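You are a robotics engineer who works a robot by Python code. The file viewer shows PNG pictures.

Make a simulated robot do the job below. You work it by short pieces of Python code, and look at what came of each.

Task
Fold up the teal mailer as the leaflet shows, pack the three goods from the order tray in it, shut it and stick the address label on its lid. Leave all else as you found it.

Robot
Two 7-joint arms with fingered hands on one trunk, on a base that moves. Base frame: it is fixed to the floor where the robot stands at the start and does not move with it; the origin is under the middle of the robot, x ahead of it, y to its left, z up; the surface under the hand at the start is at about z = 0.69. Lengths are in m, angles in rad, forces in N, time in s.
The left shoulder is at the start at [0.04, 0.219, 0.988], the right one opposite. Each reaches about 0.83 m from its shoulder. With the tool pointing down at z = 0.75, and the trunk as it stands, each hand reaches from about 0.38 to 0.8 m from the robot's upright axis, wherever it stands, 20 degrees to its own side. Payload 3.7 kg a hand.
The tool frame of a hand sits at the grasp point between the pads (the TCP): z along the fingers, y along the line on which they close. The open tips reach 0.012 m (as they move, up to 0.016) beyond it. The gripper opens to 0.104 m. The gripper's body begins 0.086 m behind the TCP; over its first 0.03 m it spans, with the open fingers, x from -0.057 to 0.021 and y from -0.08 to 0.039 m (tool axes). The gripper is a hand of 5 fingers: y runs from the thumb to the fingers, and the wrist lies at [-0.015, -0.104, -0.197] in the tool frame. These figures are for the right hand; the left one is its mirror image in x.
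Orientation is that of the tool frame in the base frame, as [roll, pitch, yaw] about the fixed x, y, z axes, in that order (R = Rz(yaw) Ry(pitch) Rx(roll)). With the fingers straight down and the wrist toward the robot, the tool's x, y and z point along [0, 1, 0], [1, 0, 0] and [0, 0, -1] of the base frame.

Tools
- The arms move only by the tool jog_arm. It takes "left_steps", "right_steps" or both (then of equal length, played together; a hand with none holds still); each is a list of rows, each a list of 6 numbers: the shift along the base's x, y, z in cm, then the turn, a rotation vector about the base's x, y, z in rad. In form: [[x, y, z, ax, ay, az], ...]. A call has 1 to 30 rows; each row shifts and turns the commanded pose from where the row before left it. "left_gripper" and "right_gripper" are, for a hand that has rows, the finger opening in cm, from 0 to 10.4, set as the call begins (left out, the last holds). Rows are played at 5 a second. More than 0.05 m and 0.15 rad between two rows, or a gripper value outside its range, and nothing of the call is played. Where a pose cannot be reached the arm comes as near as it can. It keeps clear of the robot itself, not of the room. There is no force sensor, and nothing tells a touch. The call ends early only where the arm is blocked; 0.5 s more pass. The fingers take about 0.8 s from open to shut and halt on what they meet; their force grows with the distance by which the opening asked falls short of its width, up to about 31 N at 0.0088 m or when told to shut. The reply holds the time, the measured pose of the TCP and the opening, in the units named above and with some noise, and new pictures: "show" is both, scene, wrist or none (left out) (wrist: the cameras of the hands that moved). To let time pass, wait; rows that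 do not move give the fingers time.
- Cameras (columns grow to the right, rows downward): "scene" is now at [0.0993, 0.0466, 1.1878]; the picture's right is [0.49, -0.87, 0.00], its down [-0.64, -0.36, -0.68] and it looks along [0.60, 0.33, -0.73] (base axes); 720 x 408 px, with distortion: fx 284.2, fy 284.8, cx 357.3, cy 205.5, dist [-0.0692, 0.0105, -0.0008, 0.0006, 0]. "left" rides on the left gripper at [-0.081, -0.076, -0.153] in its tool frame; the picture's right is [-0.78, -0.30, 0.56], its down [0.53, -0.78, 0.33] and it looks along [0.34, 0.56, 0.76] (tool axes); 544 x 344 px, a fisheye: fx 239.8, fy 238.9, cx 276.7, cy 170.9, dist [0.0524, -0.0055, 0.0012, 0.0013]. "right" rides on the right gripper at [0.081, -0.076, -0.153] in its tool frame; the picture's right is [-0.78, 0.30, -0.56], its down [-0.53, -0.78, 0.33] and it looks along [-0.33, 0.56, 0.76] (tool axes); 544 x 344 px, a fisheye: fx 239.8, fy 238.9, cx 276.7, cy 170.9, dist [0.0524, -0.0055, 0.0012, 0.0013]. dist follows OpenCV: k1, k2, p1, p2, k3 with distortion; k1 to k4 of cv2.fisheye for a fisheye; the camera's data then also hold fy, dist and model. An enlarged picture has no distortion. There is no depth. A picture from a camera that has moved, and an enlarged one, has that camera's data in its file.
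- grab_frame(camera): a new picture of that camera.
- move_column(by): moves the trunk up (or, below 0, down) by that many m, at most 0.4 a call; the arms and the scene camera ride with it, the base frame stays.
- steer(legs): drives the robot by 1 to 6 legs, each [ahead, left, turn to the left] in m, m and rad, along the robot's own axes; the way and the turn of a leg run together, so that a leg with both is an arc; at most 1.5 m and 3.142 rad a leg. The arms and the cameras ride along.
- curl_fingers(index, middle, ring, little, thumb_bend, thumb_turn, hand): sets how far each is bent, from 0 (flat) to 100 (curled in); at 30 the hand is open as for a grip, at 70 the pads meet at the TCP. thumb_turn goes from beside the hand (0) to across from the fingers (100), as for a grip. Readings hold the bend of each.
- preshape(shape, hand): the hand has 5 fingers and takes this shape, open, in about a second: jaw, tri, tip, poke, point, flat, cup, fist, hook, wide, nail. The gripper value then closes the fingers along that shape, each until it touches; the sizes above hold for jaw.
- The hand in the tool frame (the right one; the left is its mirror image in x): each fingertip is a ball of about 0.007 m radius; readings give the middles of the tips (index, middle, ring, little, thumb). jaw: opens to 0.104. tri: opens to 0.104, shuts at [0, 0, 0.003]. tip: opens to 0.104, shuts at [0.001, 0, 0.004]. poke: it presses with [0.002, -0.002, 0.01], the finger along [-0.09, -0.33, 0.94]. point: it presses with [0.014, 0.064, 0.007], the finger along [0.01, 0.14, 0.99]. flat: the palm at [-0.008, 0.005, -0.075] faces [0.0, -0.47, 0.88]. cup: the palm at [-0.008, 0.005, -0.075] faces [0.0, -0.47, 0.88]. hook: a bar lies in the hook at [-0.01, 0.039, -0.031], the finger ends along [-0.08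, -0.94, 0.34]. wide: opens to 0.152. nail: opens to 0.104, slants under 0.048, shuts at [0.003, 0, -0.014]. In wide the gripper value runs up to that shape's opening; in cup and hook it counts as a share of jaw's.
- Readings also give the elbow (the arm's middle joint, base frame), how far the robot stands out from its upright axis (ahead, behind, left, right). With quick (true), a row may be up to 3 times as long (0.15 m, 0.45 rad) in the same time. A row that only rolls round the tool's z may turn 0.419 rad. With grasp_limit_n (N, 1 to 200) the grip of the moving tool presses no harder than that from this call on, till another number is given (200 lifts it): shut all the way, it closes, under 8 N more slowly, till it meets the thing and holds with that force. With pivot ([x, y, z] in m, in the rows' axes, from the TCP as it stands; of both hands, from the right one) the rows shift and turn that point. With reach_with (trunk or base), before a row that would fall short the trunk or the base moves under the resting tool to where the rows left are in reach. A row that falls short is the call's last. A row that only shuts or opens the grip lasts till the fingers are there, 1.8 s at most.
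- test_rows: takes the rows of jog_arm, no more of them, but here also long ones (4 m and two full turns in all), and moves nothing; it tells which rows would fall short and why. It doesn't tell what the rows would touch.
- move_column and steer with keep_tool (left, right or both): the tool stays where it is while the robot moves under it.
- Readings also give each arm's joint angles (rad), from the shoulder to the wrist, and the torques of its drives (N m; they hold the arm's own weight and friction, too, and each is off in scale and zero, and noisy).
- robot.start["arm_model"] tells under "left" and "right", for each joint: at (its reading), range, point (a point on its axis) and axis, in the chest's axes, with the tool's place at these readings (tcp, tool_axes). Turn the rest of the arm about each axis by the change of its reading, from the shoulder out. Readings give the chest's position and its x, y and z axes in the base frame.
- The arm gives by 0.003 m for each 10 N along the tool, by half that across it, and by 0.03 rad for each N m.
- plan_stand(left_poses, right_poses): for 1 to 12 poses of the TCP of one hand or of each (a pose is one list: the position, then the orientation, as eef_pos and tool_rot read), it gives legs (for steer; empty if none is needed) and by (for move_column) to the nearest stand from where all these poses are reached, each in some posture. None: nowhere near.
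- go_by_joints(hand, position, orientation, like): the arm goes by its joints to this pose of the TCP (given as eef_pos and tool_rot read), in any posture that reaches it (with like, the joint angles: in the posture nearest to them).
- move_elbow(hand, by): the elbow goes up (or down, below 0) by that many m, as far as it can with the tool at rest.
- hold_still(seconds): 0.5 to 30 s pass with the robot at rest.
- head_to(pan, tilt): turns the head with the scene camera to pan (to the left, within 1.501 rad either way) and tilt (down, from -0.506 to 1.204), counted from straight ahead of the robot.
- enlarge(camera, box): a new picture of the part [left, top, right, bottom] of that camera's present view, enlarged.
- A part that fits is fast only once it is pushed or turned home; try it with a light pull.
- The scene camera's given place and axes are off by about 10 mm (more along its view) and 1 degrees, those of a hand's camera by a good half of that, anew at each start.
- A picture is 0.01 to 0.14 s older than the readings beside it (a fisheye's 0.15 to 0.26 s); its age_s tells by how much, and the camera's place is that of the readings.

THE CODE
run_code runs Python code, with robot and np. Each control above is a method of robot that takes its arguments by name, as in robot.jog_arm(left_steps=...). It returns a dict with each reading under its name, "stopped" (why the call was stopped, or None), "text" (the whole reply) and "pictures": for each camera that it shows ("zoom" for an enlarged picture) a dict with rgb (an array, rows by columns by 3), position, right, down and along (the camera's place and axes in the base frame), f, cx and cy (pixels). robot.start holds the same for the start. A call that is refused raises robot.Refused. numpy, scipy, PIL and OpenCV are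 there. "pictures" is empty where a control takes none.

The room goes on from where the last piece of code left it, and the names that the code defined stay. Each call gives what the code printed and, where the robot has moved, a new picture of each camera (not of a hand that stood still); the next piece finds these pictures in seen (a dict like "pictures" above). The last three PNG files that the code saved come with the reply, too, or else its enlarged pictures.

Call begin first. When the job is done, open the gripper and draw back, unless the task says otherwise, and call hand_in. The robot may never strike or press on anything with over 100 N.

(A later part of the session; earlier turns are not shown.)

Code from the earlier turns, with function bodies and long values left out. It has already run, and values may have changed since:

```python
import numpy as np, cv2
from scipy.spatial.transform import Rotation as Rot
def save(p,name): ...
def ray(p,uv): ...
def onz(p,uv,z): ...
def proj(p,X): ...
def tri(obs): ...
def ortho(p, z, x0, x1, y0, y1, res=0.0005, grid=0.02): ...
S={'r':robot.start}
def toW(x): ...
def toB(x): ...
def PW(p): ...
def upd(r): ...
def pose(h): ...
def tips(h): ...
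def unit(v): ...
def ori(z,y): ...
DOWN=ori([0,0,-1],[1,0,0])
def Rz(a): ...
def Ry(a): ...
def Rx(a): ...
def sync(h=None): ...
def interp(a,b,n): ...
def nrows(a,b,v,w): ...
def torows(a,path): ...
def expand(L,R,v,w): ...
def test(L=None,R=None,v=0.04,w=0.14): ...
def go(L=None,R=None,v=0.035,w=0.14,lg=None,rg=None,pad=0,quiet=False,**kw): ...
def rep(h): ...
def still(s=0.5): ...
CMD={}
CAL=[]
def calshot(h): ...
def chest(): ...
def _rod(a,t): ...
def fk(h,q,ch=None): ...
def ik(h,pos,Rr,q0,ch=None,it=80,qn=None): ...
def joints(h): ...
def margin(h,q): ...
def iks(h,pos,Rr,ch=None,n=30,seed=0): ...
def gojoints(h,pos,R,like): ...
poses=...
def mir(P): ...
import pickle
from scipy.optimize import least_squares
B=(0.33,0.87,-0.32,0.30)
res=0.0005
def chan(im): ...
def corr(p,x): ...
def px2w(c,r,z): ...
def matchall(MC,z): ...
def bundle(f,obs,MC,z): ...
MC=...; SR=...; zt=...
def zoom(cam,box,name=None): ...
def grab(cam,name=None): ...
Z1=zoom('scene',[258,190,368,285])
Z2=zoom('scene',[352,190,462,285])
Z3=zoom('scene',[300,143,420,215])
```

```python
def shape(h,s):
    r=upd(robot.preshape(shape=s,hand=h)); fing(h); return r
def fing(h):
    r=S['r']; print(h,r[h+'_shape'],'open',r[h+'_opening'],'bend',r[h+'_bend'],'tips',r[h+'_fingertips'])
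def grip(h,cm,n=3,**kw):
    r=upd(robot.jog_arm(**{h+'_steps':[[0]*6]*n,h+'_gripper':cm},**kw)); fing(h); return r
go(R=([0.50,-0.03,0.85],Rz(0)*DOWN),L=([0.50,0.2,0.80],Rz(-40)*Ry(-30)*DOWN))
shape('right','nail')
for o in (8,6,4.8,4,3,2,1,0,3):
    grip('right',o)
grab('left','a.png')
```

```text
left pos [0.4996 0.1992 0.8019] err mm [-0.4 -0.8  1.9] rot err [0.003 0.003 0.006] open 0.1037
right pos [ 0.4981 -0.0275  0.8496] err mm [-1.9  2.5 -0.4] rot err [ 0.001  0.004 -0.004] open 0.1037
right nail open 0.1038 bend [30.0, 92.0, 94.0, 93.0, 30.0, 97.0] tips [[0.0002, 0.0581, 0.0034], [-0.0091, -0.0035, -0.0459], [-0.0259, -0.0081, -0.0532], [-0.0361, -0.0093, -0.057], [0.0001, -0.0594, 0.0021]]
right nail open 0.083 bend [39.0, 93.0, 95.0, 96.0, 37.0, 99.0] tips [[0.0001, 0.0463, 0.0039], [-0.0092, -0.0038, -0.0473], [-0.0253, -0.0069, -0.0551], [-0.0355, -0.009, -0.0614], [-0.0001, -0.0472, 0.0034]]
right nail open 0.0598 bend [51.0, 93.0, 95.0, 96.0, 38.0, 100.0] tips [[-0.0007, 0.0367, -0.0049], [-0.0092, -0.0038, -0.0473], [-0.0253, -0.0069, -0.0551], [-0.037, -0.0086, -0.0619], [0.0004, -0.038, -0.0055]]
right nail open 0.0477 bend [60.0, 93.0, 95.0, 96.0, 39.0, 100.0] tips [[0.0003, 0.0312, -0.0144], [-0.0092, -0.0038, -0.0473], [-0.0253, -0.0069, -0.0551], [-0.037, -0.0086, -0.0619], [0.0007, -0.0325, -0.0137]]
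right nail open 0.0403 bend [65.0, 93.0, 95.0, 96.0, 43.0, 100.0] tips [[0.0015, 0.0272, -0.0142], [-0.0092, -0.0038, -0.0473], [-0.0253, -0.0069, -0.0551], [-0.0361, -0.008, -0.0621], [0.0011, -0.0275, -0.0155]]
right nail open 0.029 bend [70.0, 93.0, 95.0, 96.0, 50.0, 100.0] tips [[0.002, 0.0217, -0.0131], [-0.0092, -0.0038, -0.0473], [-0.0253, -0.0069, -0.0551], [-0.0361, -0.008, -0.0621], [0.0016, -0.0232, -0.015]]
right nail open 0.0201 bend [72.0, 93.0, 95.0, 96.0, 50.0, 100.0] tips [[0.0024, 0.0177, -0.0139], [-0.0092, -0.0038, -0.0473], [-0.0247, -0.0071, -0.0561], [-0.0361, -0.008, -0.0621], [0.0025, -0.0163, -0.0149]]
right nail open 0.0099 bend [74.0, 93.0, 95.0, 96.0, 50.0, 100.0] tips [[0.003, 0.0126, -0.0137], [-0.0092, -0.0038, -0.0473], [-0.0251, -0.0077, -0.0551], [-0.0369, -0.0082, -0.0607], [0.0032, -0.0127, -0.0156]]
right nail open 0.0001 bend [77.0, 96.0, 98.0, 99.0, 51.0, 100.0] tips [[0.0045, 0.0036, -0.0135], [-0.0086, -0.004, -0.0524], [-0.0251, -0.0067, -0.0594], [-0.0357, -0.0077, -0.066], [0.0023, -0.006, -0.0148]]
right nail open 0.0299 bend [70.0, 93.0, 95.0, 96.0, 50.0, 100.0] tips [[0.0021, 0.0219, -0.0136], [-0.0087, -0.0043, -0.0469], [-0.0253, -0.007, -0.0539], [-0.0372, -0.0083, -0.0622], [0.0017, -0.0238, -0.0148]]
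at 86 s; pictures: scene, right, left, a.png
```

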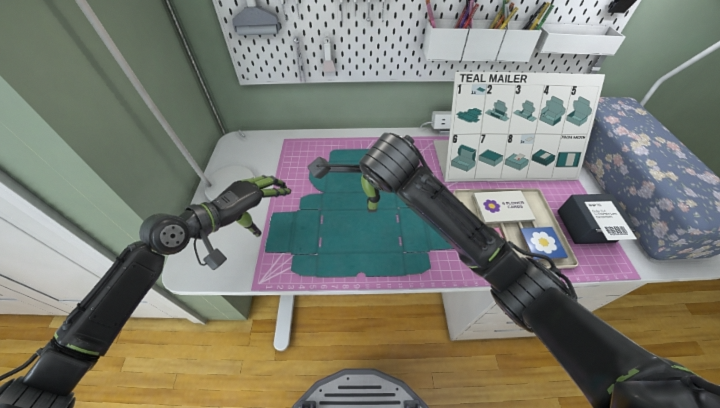

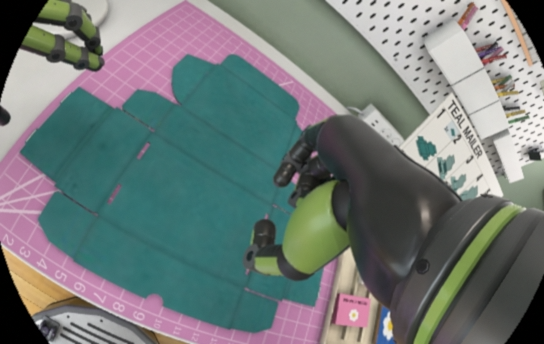

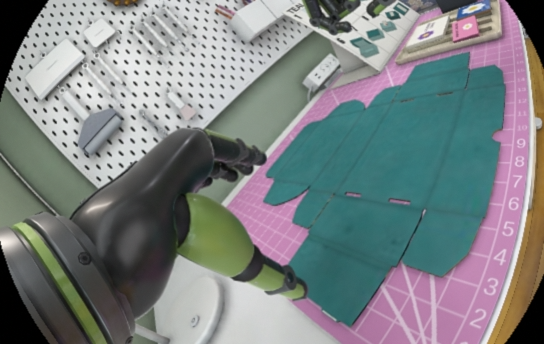

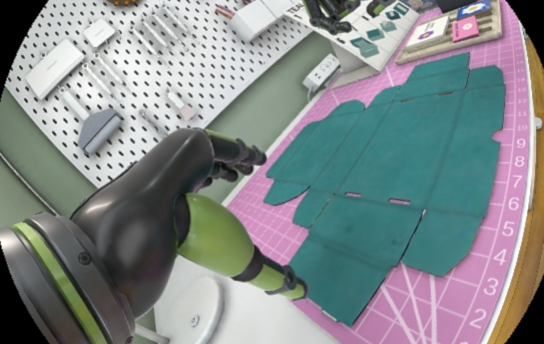

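```python
def zoomat(cam,X,half,name=None,aspect=1.5,p=None):
    p=p or grab(cam); u,v=proj(p,X)[0]; H,Wd=p['rgb'].shape[:2]
    b=[max(0,u-half*aspect),max(0,v-half),min(Wd,u+half*aspect),min(H,v+half)]
    return zoom(cam,b,name)
go(R=([0.58,0.0,0.745],Rz(0)*DOWN),L=([0.56,0.22,0.78],Rz(-50)*Ry(-45)*DOWN))
T=tips('right'); mid=(T[0]+T[4])/2
z1=zoomat('left',mid+[0,0,0.02],45,'a.png'); z2=zoomat('right',mid,50,'b.png')
```

```text
left pos [0.5582 0.2215 0.7817] err mm [-1.8  1.5  1.7] rot err [-0.005  0.002 -0.001] open 0.1037
right pos [0.58   0.0028 0.7467] err mm [0.  2.8 1.7] rot err [-0.001  0.008 -0.003] open 0.0299
at 87 s; pictures: scene, right, left, a.png, b.png
```

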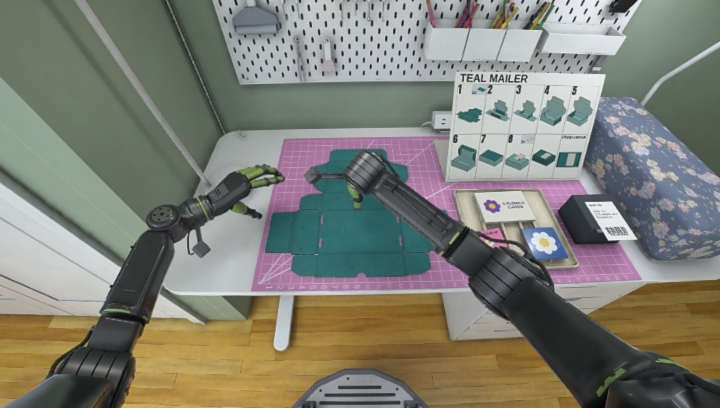

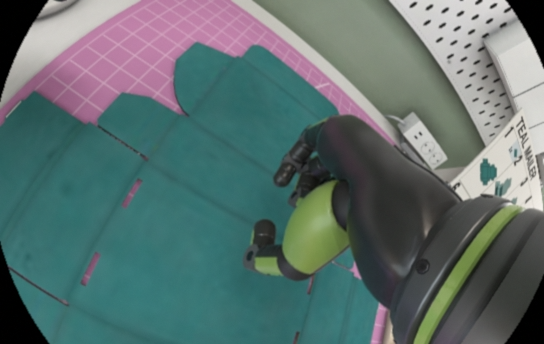

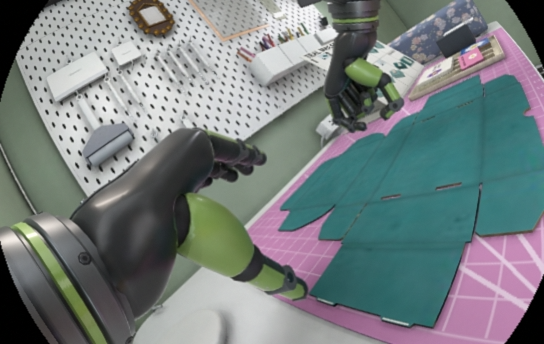

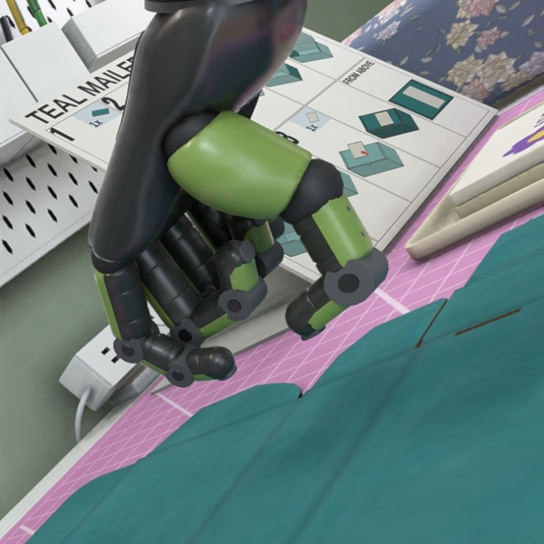

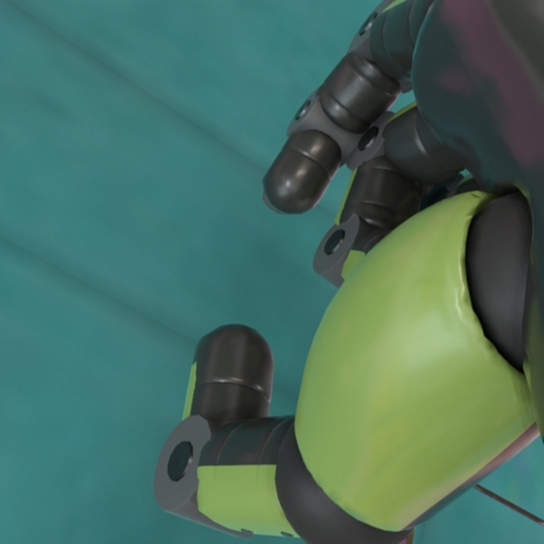

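```python
T=tips('right'); print(T)
def mark(p,Xs,name=None,col=(255,0,0),r=3,im=None):
    im=np.ascontiguousarray(p['rgb'].copy()) if im is None else im
    for u,v in proj(p,Xs): cv2.circle(im,(int(round(u)),int(round(v))),r,col,1)
    if name: save(im,name)
    return im
def sideview(p,o,ax,up,w=0.06,h=0.04,res=0.0001,grid=0.005):
    # picture warped onto the plane through o spanned by ax (right) and up
    a=np.arange(-w/2,w/2,res); b=np.arange(h/2,-h/2,-res); A,Bb=np.meshgrid(a,b)
    P=np.array(o)+A.reshape(-1,1)*np.array(ax)+Bb.reshape(-1,1)*np.array(up)
    uv=proj(p,P).astype(np.float32); im=np.ascontiguousarray(cv2.remap(p['rgb'],uv[:,0].reshape(A.shape),uv[:,1].reshape(A.shape),cv2.INTER_CUBIC))
    if grid:
        for x in np.arange(-int(w/2/grid),int(w/2/grid)+1)*grid:
            for y in np.arange(-int(h/2/grid),int(h/2/grid)+1)*grid:
                cv2.circle(im,(int((x+w/2)/res),int((h/2-y)/res)),3 if (x==0 and y==0) else 1,(255,255,0),-1)
    return im
z1=zoomat('left',(T[0]+T[4])/2,24,aspect=1.6)
save(mark(z1,T[[0,4]]),'a.png')
p,R=pose('right')
save(sideview(z1,p+R.apply([0.002,0,-0.015]),R.apply([0,-1,0]),R.apply([0,0,-1]),0.11,0.05),'b.png')
```

```text
[[ 0.602   0.0048  0.7601]
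 [ 0.5761 -0.0059  0.7936]
 [ 0.5734 -0.0225  0.8007]
 [ 0.5721 -0.0344  0.809 ]
 [ 0.5564  0.0045  0.7617]]
at 87 s; pictures: a.png, b.png
```

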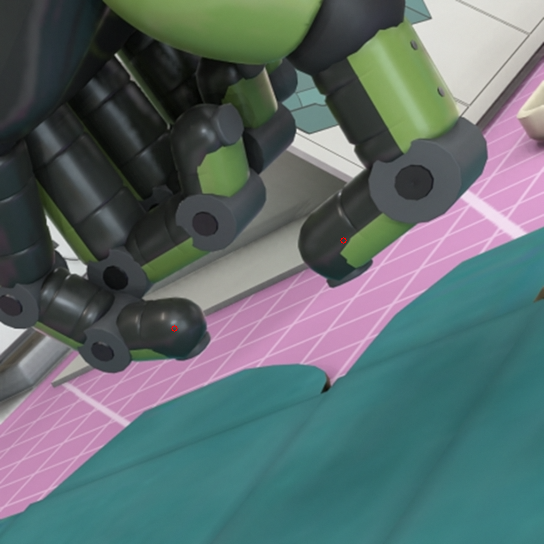

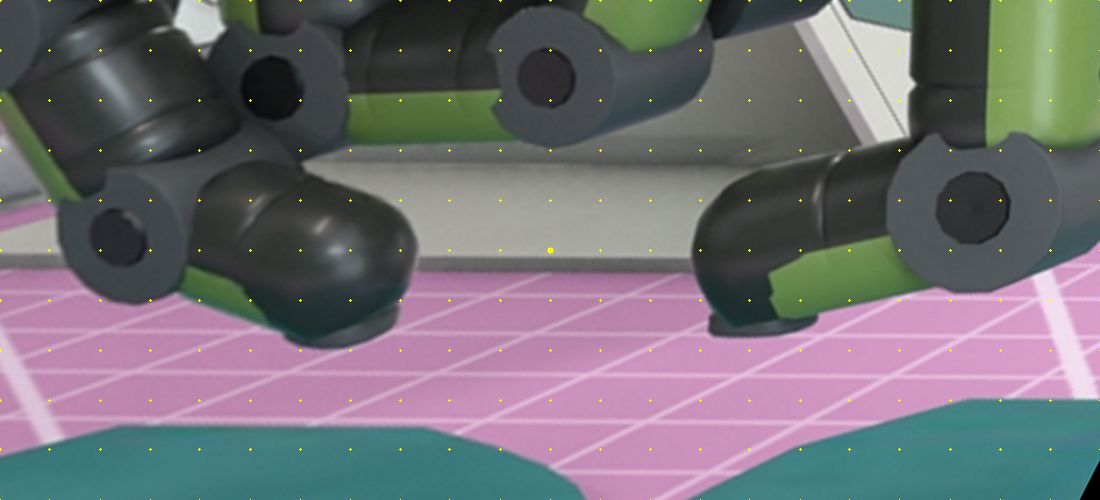

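```python
def curl(h,**k):
    r=upd(robot.curl_fingers(hand=h,**k)); fing(h); return r
go(R=([0.45,-0.10,0.80],Rz(10)*DOWN),L=([0.52,0.17,0.80],Rz(-50)*Ry(-20)*DOWN))
shape('left','point')
curl('right',index=95)
still(0.5)
T=tips('right')
z2=zoomat('right',T[4],70,'b.png'); z1=zoomat('left',tips('left')[0],100,'a.png')
```

```text
left pos [0.5201 0.1705 0.8007] err mm [0.1 0.5 0.7] rot err [0.003 0.002 0.001] open 0.1037
right pos [ 0.4497 -0.099   0.8016] err mm [-0.3  1.   1.6] rot err [ 0.001 -0.002 -0.   ] open 0.0299
left point open 0.0 bend [25.0, 98.0, 98.0, 96.0, 100.0, 59.0] tips [[-0.014, 0.0673, -0.0024], [0.0092, -0.0076, -0.0548], [0.0247, -0.0103, -0.0591], [0.0383, -0.01, -0.0607], [-0.0181, 0.0325, -0.0276]]
right fingers open 0.0159 bend [91.0, 93.0, 95.0, 96.0, 50.0, 100.0] tips [[0.0046, -0.0096, -0.0433], [-0.0087, -0.0043, -0.0469], [-0.0253, -0.007, -0.0539], [-0.0372, -0.0083, -0.0622], [0.0017, -0.0238, -0.0148]]
at 92 s; pictures: scene, right, left, b.png, a.png
```

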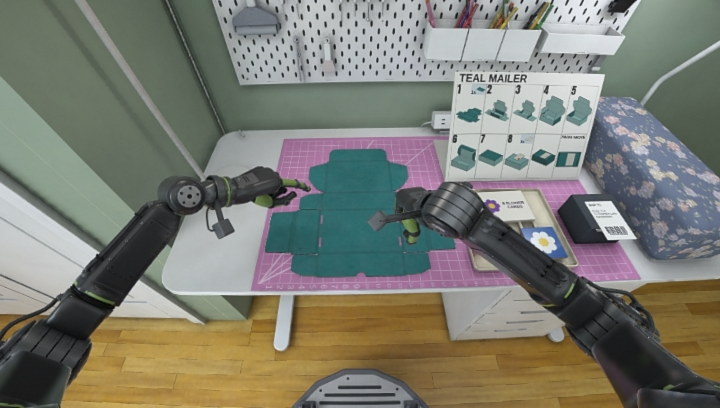

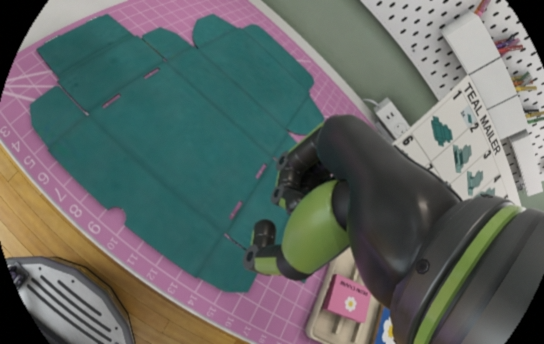

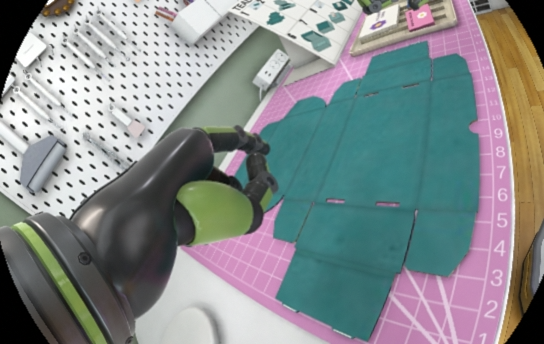

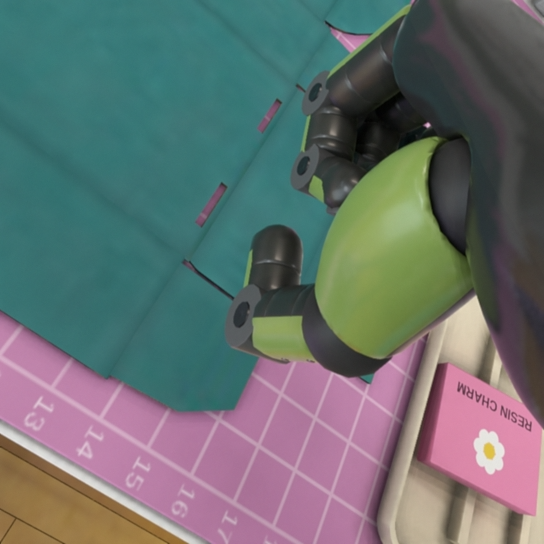

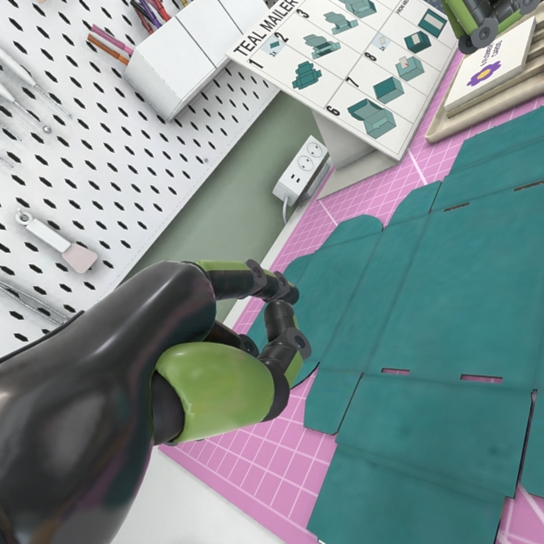

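```python
ims=[]
go(R=([0.52,-0.16,0.78],Rz(50)*Ry(-45)*DOWN),L=([0.60,0.06,0.76],Rz(-10)*DOWN))
for tb,tt in [(0,0),(50,0),(100,0),(100,30),(100,100),(0,100)]:
    curl('left',thumb_bend=tb,thumb_turn=tt)
    p,R=pose('left'); z=zoomat('right',p+R.apply([0,0,-0.06]),85,aspect=1.0)
    ims.append(sideview(z,p+R.apply([-0.01,0,-0.06]),R.apply([0,1,0]),R.apply([0,0,-1]),0.24,0.18,res=0.0005,grid=0.02))
save(np.vstack([np.hstack(ims[:3]),np.hstack(ims[3:])]),'a.png')
```

```text
left pos [0.599  0.06   0.7603] err mm [-1.   0.   0.3] rot err [0.003 0.001 0.003] open 0.0
right pos [ 0.5207 -0.1597  0.7822] err mm [0.7 0.3 2.2] rot err [-0.001  0.003  0.003] open 0.021
left fingers open 0.1323 bend [29.0, 100.0, 100.0, 100.0, 8.0, 52.0] tips [[-0.0151, 0.0633, 0.0003], [0.0089, -0.0073, -0.0586], [0.0247, -0.0103, -0.0632], [0.0368, -0.009, -0.0668], [-0.0686, -0.0715, -0.0255]]
left fingers open 0.1061 bend [29.0, 100.0, 100.0, 100.0, 39.0, 26.0] tips [[-0.0151, 0.0633, 0.0003], [0.0089, -0.0073, -0.0586], [0.0247, -0.0103, -0.0632], [0.0368, -0.009, -0.0668], [-0.091, -0.0192, -0.0441]]
left fingers open 0.0472 bend [29.0, 100.0, 100.0, 100.0, 100.0, 36.0] tips [[-0.0151, 0.0633, 0.0003], [0.0089, -0.0073, -0.0586], [0.0247, -0.0103, -0.0632], [0.0368, -0.009, -0.0668], [-0.0457, 0.0409, -0.0491]]
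left fingers open 0.0322 bend [29.0, 100.0, 100.0, 100.0, 100.0, 82.0] tips [[-0.0151, 0.0633, 0.0003], [0.0089, -0.0073, -0.0586], [0.0247, -0.0103, -0.0632], [0.0368, -0.009, -0.0668], [-0.0268, 0.0361, -0.037]]
left fingers open 0.0279 bend [29.0, 100.0, 100.0, 100.0, 100.0, 93.0] tips [[-0.0151, 0.0633, 0.0003], [0.0089, -0.0073, -0.0586], [0.0247, -0.0103, -0.0632], [0.0368, -0.009, -0.0668], [-0.0119, 0.0368, -0.0334]]
left fingers open 0.1203 bend [29.0, 100.0, 100.0, 100.0, 19.0, 96.0] tips [[-0.0151, 0.0633, 0.0003], [0.0089, -0.0073, -0.0586], [0.0247, -0.0103, -0.0632], [0.0368, -0.009, -0.0668], [-0.0032, -0.0726, -0.003]]
at 102 s; pictures: scene, right, left, a.png
```

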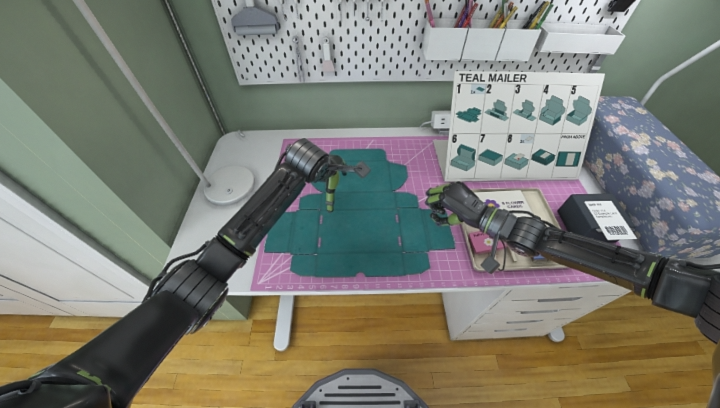

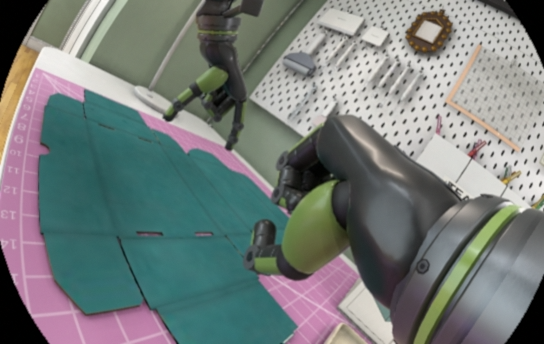

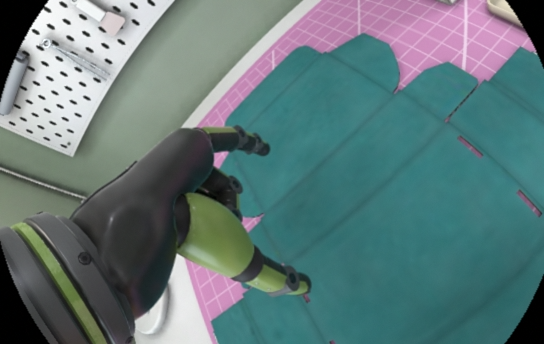

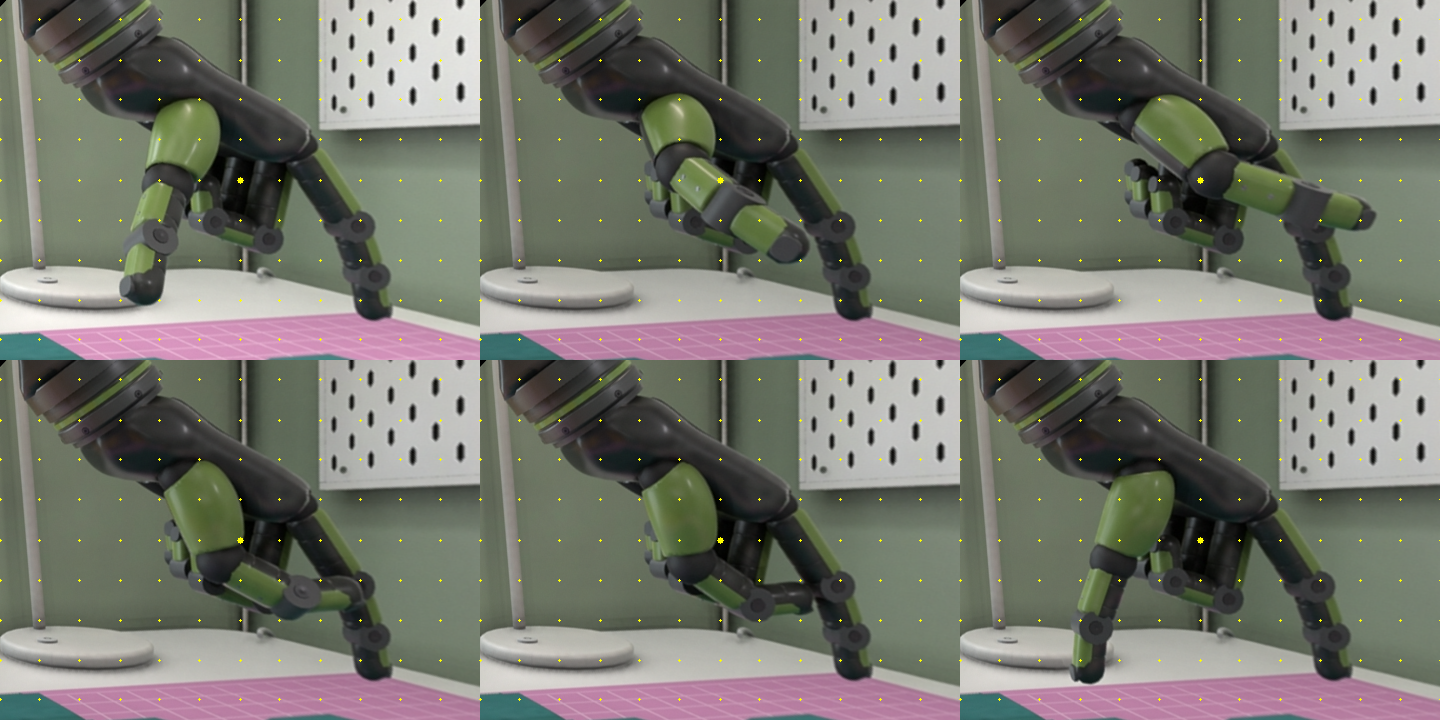

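```python
def at(off,X,R): return (np.array(X,float)-R.apply(off),R)
def toff(h,i): return np.array(S['r'][h+'_fingertips'][i])
def tq(h): return np.array(S['r'][h+'_joint torques'])
def force(h,t0,X=None):
    p,R,pts,axs=fk(h,joints(h)); X=p if X is None else X
    J=np.cross(axs,X-pts); w=np.array([1,1,1.5,1.5,3,3,3])
    return -np.linalg.lstsq(J*w[:,None],(tq(h)-t0)*w,rcond=None)[0]
curl('left',thumb_bend=100,thumb_turn=100)
RL=Rz(-65)*Ry(-5)*DOWN; oL=toff('left',0)
go(R=([0.42,-0.12,0.80],Rz(10)*DOWN),L=at(oL,[0.545,0.05,0.73],RL))
go(L=at(oL,[0.545,0.05,0.712],RL),v=0.01); still(0.5); t0=tq('left')
for z in (0.709,0.706,0.704,0.702,0.700,0.698,0.696):
    go(L=at(oL,[0.545,0.05,z],RL),quiet=True,pad=1)
    F=force('left',t0,tips('left')[0])
    print(z,'tip',tips('left')[0],'err',np.round((pose('left')[0]-CMD['left'][0])*1000,1),'F',np.round(F,1),toff('left',0),S['r']['left_bend'][0])
    if F[2]>7: break
```

```text
left fingers open 0.0245 bend [29.0, 100.0, 100.0, 100.0, 93.0, 98.0] tips [[-0.0151, 0.0633, 0.0003], [0.0089, -0.0073, -0.0586], [0.0247, -0.0103, -0.0632], [0.0368, -0.009, -0.0668], [-0.0081, 0.0269, -0.0146]]
left pos [0.5316 0.1151 0.7247] err mm [-0.5  1.6 -0.1] rot err [-0.    -0.002  0.004] open 0.0281
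right pos [ 0.4221 -0.1205  0.8003] err mm [ 2.1 -0.5  0.3] rot err [ 0.003  0.    -0.   ] open 0.021
left pos [0.5308 0.1136 0.7077] err mm [-1.2  0.1  0.9] rot err [-0.002 -0.003  0.004] open 0.0281
0.709 tip [0.5444 0.0508 0.7086] err [-0.8  0.8 -0.5] F [-0.3  0.  -0.3] [-0.0151  0.0633  0.0003] 29.0
0.706 tip [0.545  0.0509 0.7064] err [-0.2  0.9  0.3] F [-0.3  0.8  0.7] [-0.0151  0.0633  0.0003] 29.0
0.704 tip [0.5458 0.0501 0.7049] err [0.6 0.  0.8] F [-0.1  0.1  0.1] [-0.0151  0.0633  0.0003] 29.0
0.702 tip [0.5452 0.0502 0.7052] err [-0.   0.2  3.1] F [ 0.1 -0.4 -0.6] [-0.0151  0.0633  0.0003] 29.0
0.7 tip [0.546  0.05   0.7011] err [ 0.9 -0.   0.9] F [-0.2  0.5  1.6] [-0.0151  0.0633  0.0003] 28.0
0.698 tip [0.5447 0.0513 0.7009] err [-1.5  0.7  1.4] F [0.4 0.2 2.2] [-0.014   0.0634 -0.0006] 28.0
0.696 tip [0.5464 0.0513 0.7012] err [0.1 0.7 3.5] F [-1.2  2.5  6.2] [-0.014   0.0634 -0.0006] 28.0
at 112 s; pictures: scene, right, left
```

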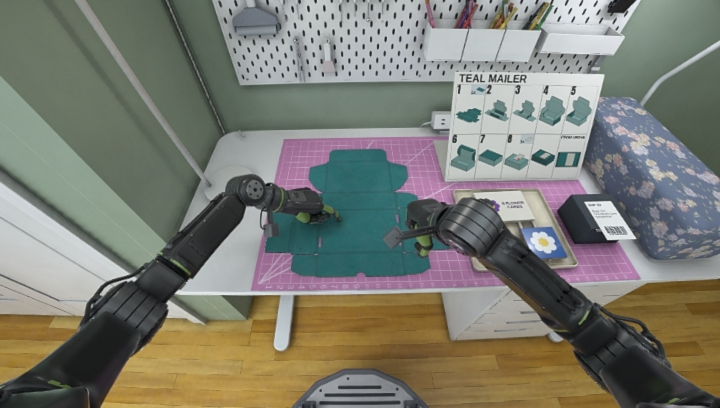

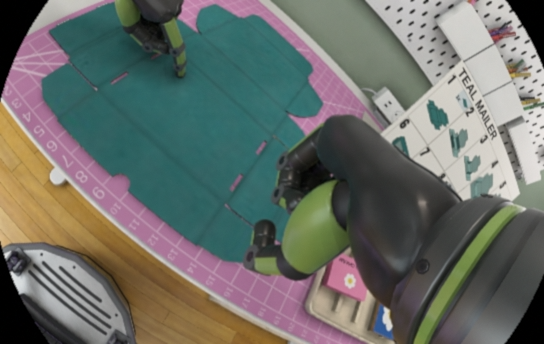

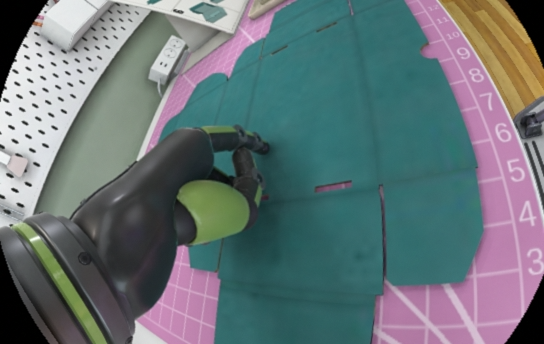

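```python
def descend(h,i,X,R,zs,Fmax=2.5,off=None):
    off=toff(h,i) if off is None else off
    t0=np.mean([tq(h)]+[(still(0.5),tq(h))[1] for k in range(1)],0)
    for z in zs:
        go(**{h[0].upper():at(off,[X[0],X[1],z],R)},quiet=True,pad=1)
        F=force(h,t0,tips(h)[i])
        print(round(z,4),'tip',tips(h)[i],'err',np.round((pose(h)[0]-CMD[h][0])*1000,1),'F',np.round(F,1),toff(h,i))
        if F[2]>Fmax: break
    return z,t0
RR=Rz(5)*Ry(8)*DOWN; oR=toff('right',4)
go(R=at(oR,[0.372,-0.05,0.74],RR)); go(R=at(oR,[0.372,-0.05,0.71],RR),v=0.01)
z,t0R=descend('right',4,[0.372,-0.05],RR,[0.706,0.703,0.701,0.6995,0.698,0.6965,0.695])
zoomat('left',tips('right')[4],25,'a.png'); zoomat('right',tips('right')[4],35,'b.png')
```

```text
right pos [ 0.394  -0.0491  0.7223] err mm [0.4 0.7 0.3] rot err [-0.002 -0.    -0.   ] open 0.021
right pos [ 0.3915 -0.0499  0.6925] err mm [-2.1 -0.1  0.5] rot err [-0.002 -0.    -0.002] open 0.021
0.706 tip [ 0.3711 -0.0481  0.7058] err [-0.9  1.8 -0.2] F [-0.5 -0.3  0.9] [ 0.0017 -0.0238 -0.0148]
0.703 tip [ 0.3708 -0.0493  0.7035] err [-1.2  0.7  0.5] F [-0.5  0.3  1. ] [ 0.0017 -0.0238 -0.0148]
0.701 tip [ 0.37   -0.0472  0.7004] err [-2.   2.7 -0.6] F [-1.  -0.6  1.3] [ 0.0017 -0.0238 -0.0148]
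0.6995 tip [ 0.372  -0.0482  0.7017] err [-1.   2.1  1.3] F [-1.5  1.1  3.5] [ 0.0012 -0.023  -0.0159]
at 118 s; pictures: scene, right, a.png, b.png
```

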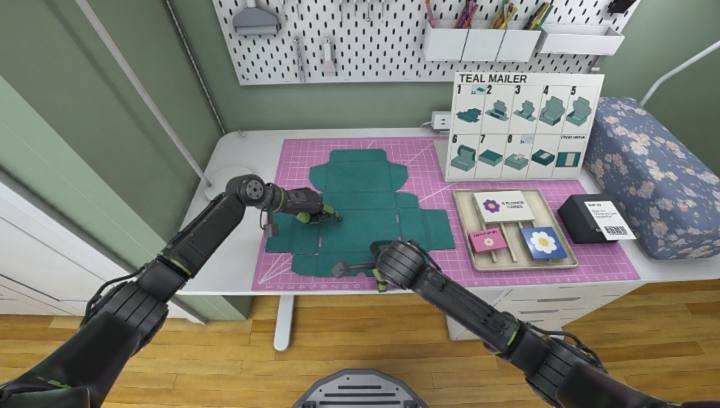

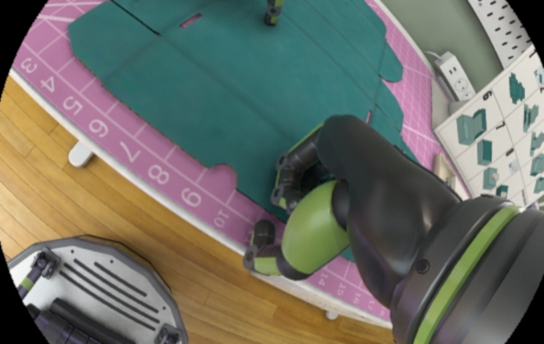

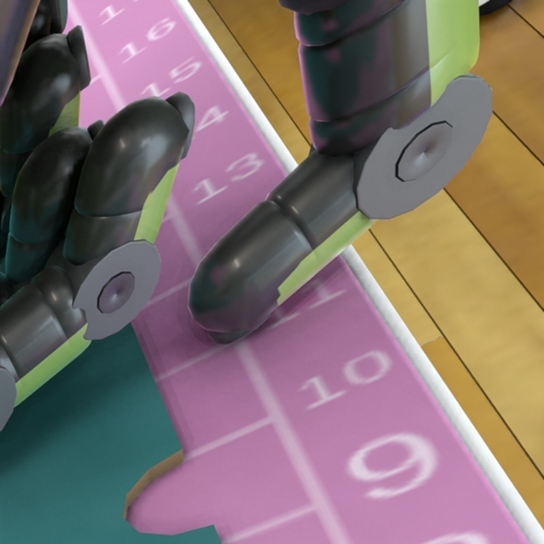

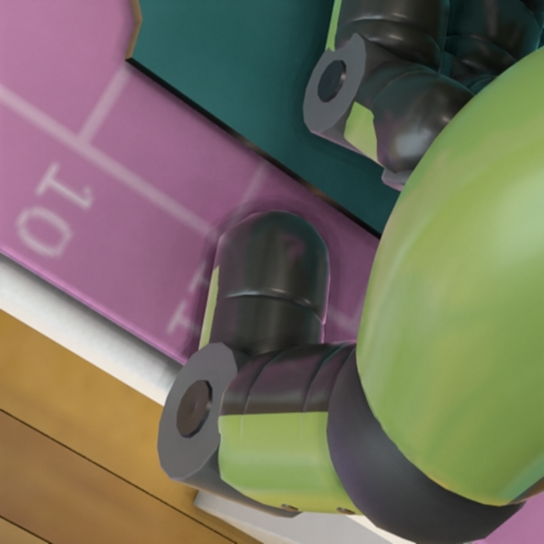

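```python
ims=[]
pl=grab('left'); u,v=proj(pl,[0.385,-0.05,0.70])[0]; box=[u-28,v-28,u+28,v+28]
for x in (0.377,0.381,0.385,0.389,0.393,0.397):
    go(R=at(oR,[x,-0.05,0.6995],RR),quiet=True,pad=1,v=0.002)
    F=force('right',t0R,tips('right')[4]); print(x,tips('right')[4],np.round(F,1),toff('right',4))
    ims.append(zoom('left',box)['rgb'])
    if F[0]<-9: break
while len(ims)<6: ims.append(ims[-1]*0)
save(np.vstack([np.hstack(ims[:3]),np.hstack(ims[3:])]),'a.png')
```

```text
0.377 [ 0.3769 -0.0504  0.7001] [-1.8  0.3  4.5] [ 0.0012 -0.023  -0.0159]
Traceback (most recent call last):
  File "code28", line 7, in <module>
    ims.append(zoom('left',box)['rgb'])
               ~~~~^^^^^^^^^^^^
  File "code20", line 3, in zoom
    p=corr(PW(robot.enlarge(camera=cam,box=[int(b) for b in box])['pictures']['zoom']),MC[cam])
              ~~~~~~~~~~~~~^^^^^^^^^^^^^^^^^^^^^^^^^^^^^^^^^^^^^^
Refused: -12 is not a number from 0 to 344
at 119 s; pictures: scene, right
```

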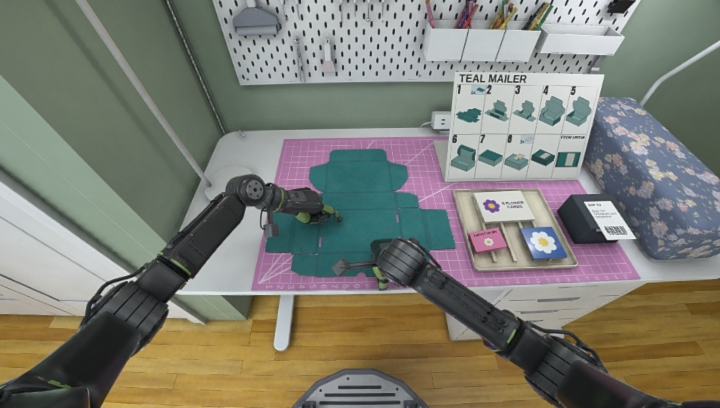

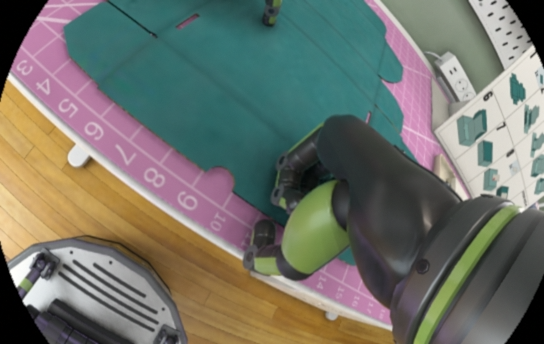

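```python
SZ={'scene':(720,408),'left':(544,344),'right':(544,344)}
def zoom(cam,box,name=None):
    Wd,H=SZ[cam]; b=[int(np.clip(x,0,m)) for x,m in zip(box,(Wd-8,H-8,Wd,H))]
    b[2]=max(b[2],b[0]+8); b[3]=max(b[3],b[1]+8)
    p=corr(PW(robot.enlarge(camera=cam,box=b)['pictures']['zoom']),MC[cam])
    if name: save(p,name)
    return p
def tile(ims,name,cols=3,size=None):
    ims=[i['rgb'] if isinstance(i,dict) else i for i in ims]
    H=max(i.shape[0] for i in ims); Wd=max(i.shape[1] for i in ims)
    rows=(len(ims)+cols-1)//cols; out=np.zeros((H*rows,Wd*min(cols,len(ims)),3),np.uint8)
    for k,i in enumerate(ims): out[k//cols*H:k//cols*H+i.shape[0],k%cols*Wd:k%cols*Wd+i.shape[1]]=i
    save(out,name)
ims=[]; box=[u-28,0,u+28,56]
for x in (0.381,0.385,0.389,0.393,0.397):
    go(R=at(oR,[x,-0.05,0.6995],RR),quiet=True,pad=1,v=0.002)
    F=force('right',t0R,tips('right')[4]); print(x,tips('right')[4],np.round(F,1),toff('right',4))
    ims.append(zoom('left',box))
    if F[0]<-9: break
tile(ims,'a.png')
```

```text
0.381 [ 0.38   -0.0512  0.7006] [-2.3  0.2  4.5] [ 0.0012 -0.023  -0.0159]
0.385 [ 0.3847 -0.0502  0.7021] [-5.  -0.2  6.1] [ 0.0022 -0.0237 -0.0164]
0.389 [ 0.3849 -0.0496  0.7022] [-5.8 -1.2  6. ] [ 0.0022 -0.0237 -0.0164]
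0.393 [ 0.3908 -0.0524  0.7019] [-5.5 -1.1  5.1] [ 0.0024 -0.0246 -0.0155]
0.397 [ 0.3937 -0.0502  0.7018] [-6.2 -1.6  5. ] [ 0.0024 -0.0246 -0.0155]
at 122 s; pictures: scene, right, a.png
```

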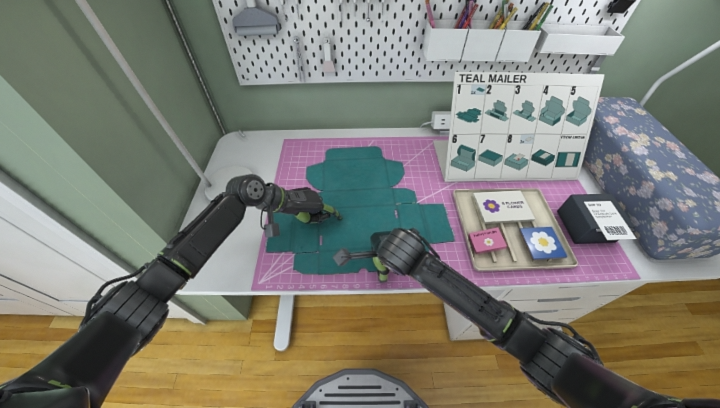

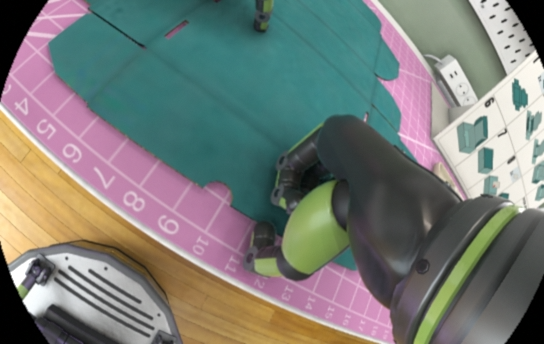

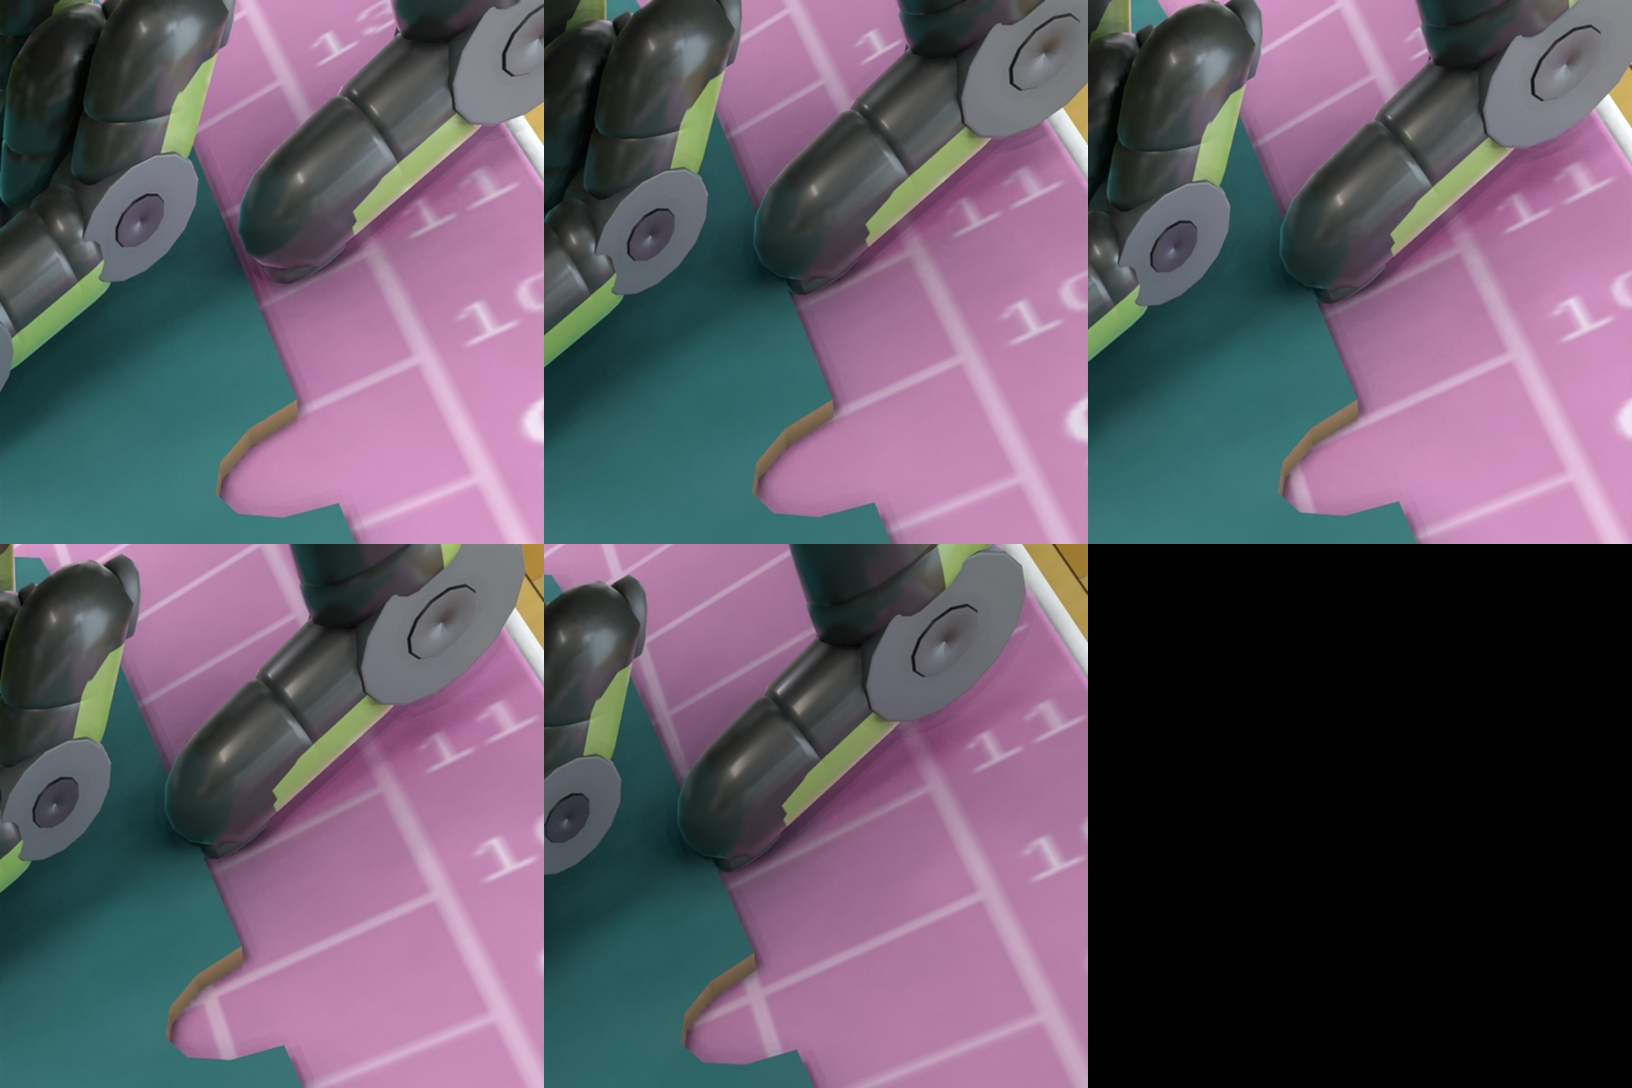

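```python
ims=[]
for x,z in ((0.3975,0.702),(0.398,0.705),(0.399,0.708),(0.400,0.712),(0.402,0.716)):
    go(R=at(oR,[x,-0.05,z],RR),quiet=True,pad=1,v=0.002)
    F=force('right',t0R,tips('right')[4]); print(x,tips('right')[4],np.round(F,1),toff('right',4))
    ims.append(zoom('left',box))
tile(ims,'a.png')
```

```text
0.3975 [ 0.3932 -0.0502  0.702 ] [-4.3 -0.3  1.3] [ 0.0024 -0.0246 -0.0155]
0.398 [ 0.3937 -0.0514  0.7031] [-2.6 -0.6 -2. ] [ 0.0025 -0.0249 -0.0148]
0.399 [ 0.3982 -0.0509  0.7075] [-0.5  0.2 -0.4] [ 0.0015 -0.0238 -0.0148]
0.4 [ 0.3986 -0.0525  0.7116] [-0.1  1.  -1.5] [ 0.0015 -0.0238 -0.0148]
0.402 [ 0.3997 -0.0505  0.7161] [-0.2  0.5 -1.1] [ 0.0015 -0.0238 -0.0148]
at 127 s; pictures: scene, right, a.png
```

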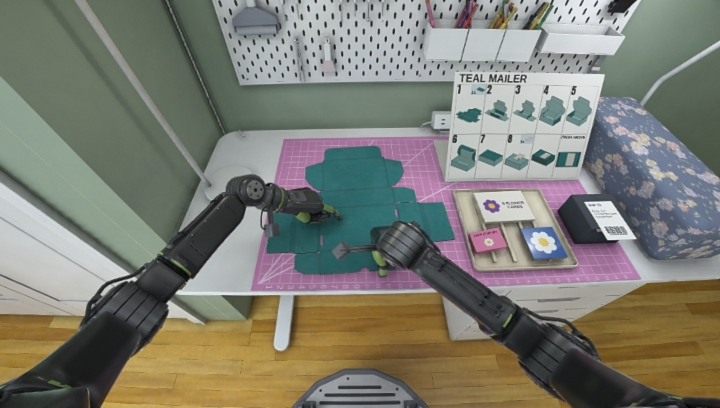

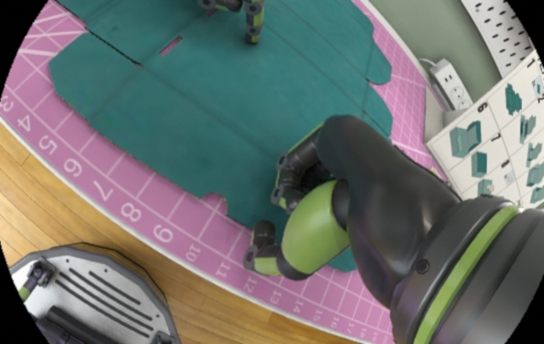

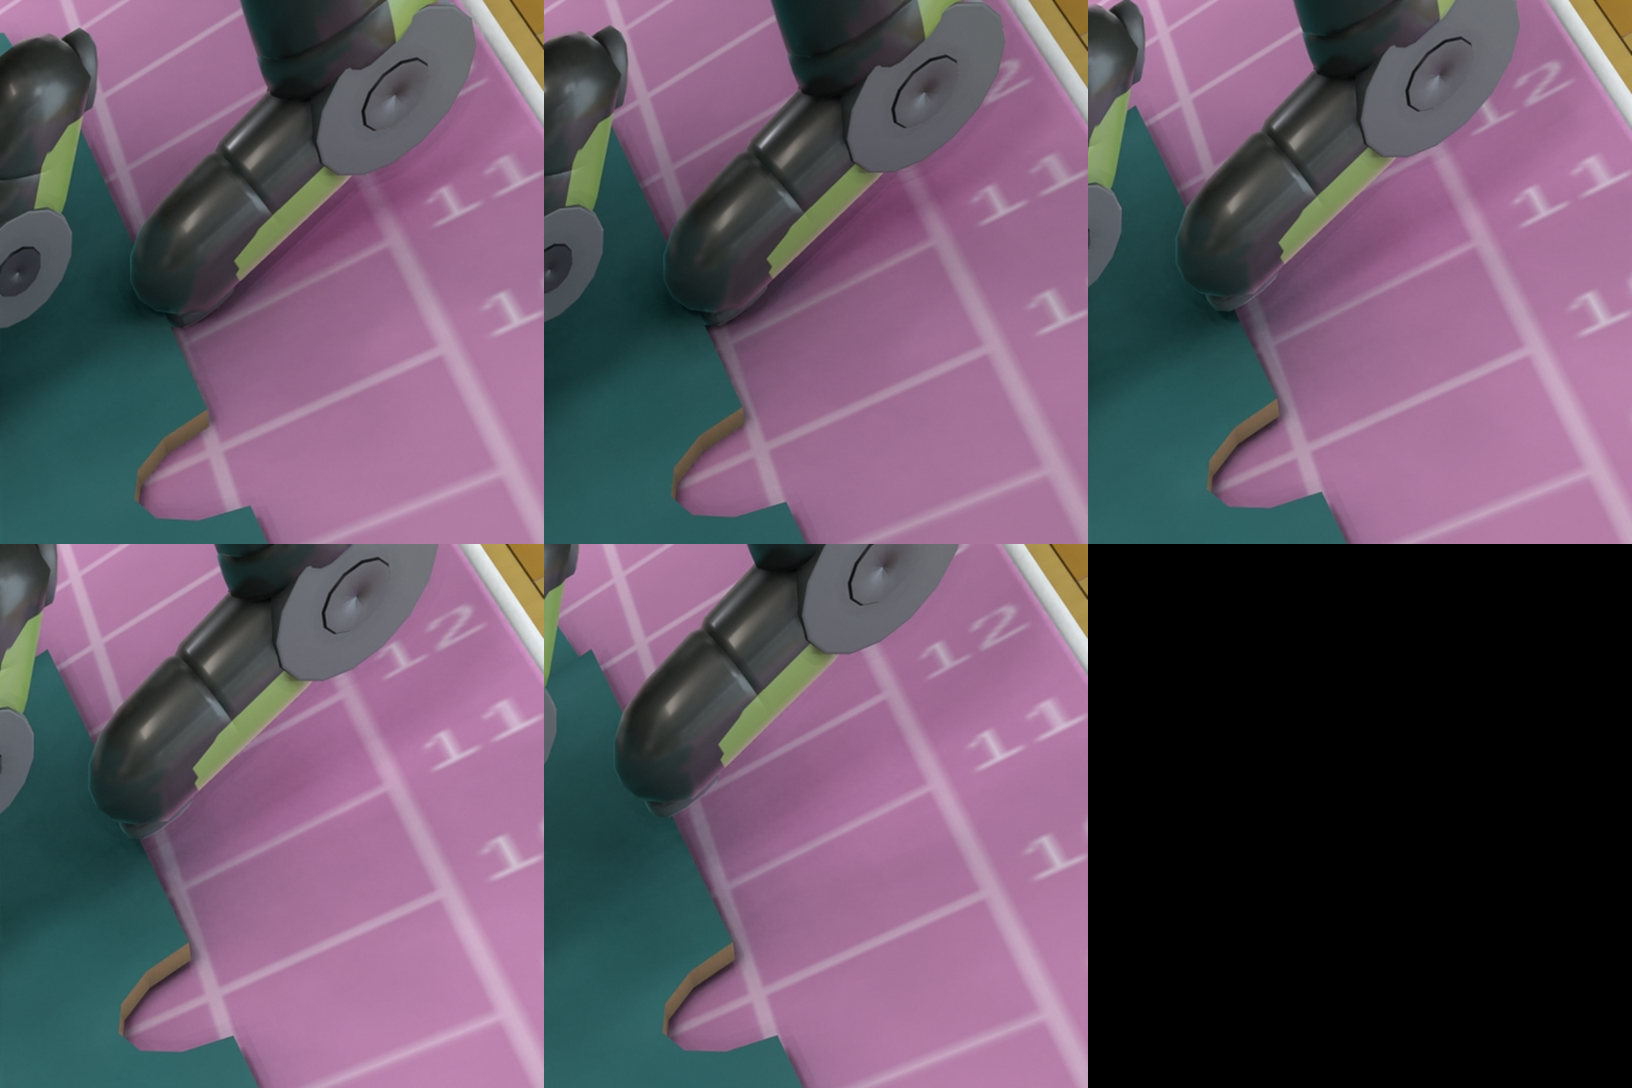

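```python
go(L=at(oL,[0.545,0.05,0.692],RL),R=at(oR,[0.382,-0.05,0.712],RR),v=0.01)
print('FL',force('left',t0,tips('left')[0]),toff('left',0))
go(R=at(oR,[0.382,-0.05,0.7],RR),v=0.004)
ims=[zoom('left',box)]
for x in (0.388,0.392,0.395,0.398,0.401):
    go(R=at(oR,[x,-0.05,0.700],RR),quiet=True,pad=1,v=0.002)
    F=force('right',t0R,tips('right')[4]); print(x,tips('right')[4],np.round(F,1),toff('right',4))
    ims.append(zoom('left',box))
    if F[0]<-7: break
tile(ims,'a.png')
```

```text
left pos [0.5334 0.1145 0.6911] err mm [1.4 0.9 4.3] rot err [-0.018 -0.013  0.01 ] open 0.0292
right pos [ 0.4031 -0.0522  0.6939] err mm [-0.5 -2.4 -0.1] rot err [ 0.    -0.    -0.002] open 0.0211
FL [1.2753 1.0611 6.9084] [-0.0128  0.0663 -0.0005]
right pos [ 0.4009 -0.0509  0.6813] err mm [-2.7 -1.1 -0.7] rot err [ 0.    -0.    -0.002] open 0.0209
0.388 [ 0.3872 -0.0512  0.6997] [ 0.2  1.1 -0.3] [ 0.0018 -0.0232 -0.0144]
0.392 [ 0.3897 -0.0512  0.7006] [-1.5 -0.1  1.2] [ 0.0018 -0.0232 -0.0144]
0.395 [ 0.3927 -0.0507  0.6998] [-1.2  0.2 -0.3] [ 0.0018 -0.0232 -0.0144]
0.398 [ 0.3954 -0.0525  0.7013] [-2.7  0.5  0.3] [ 0.0014 -0.0236 -0.0146]
0.401 [ 0.3974 -0.0519  0.7006] [-5.5 -0.9  2.8] [ 0.0014 -0.0236 -0.0146]
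at 133 s; pictures: scene, right, a.png
```

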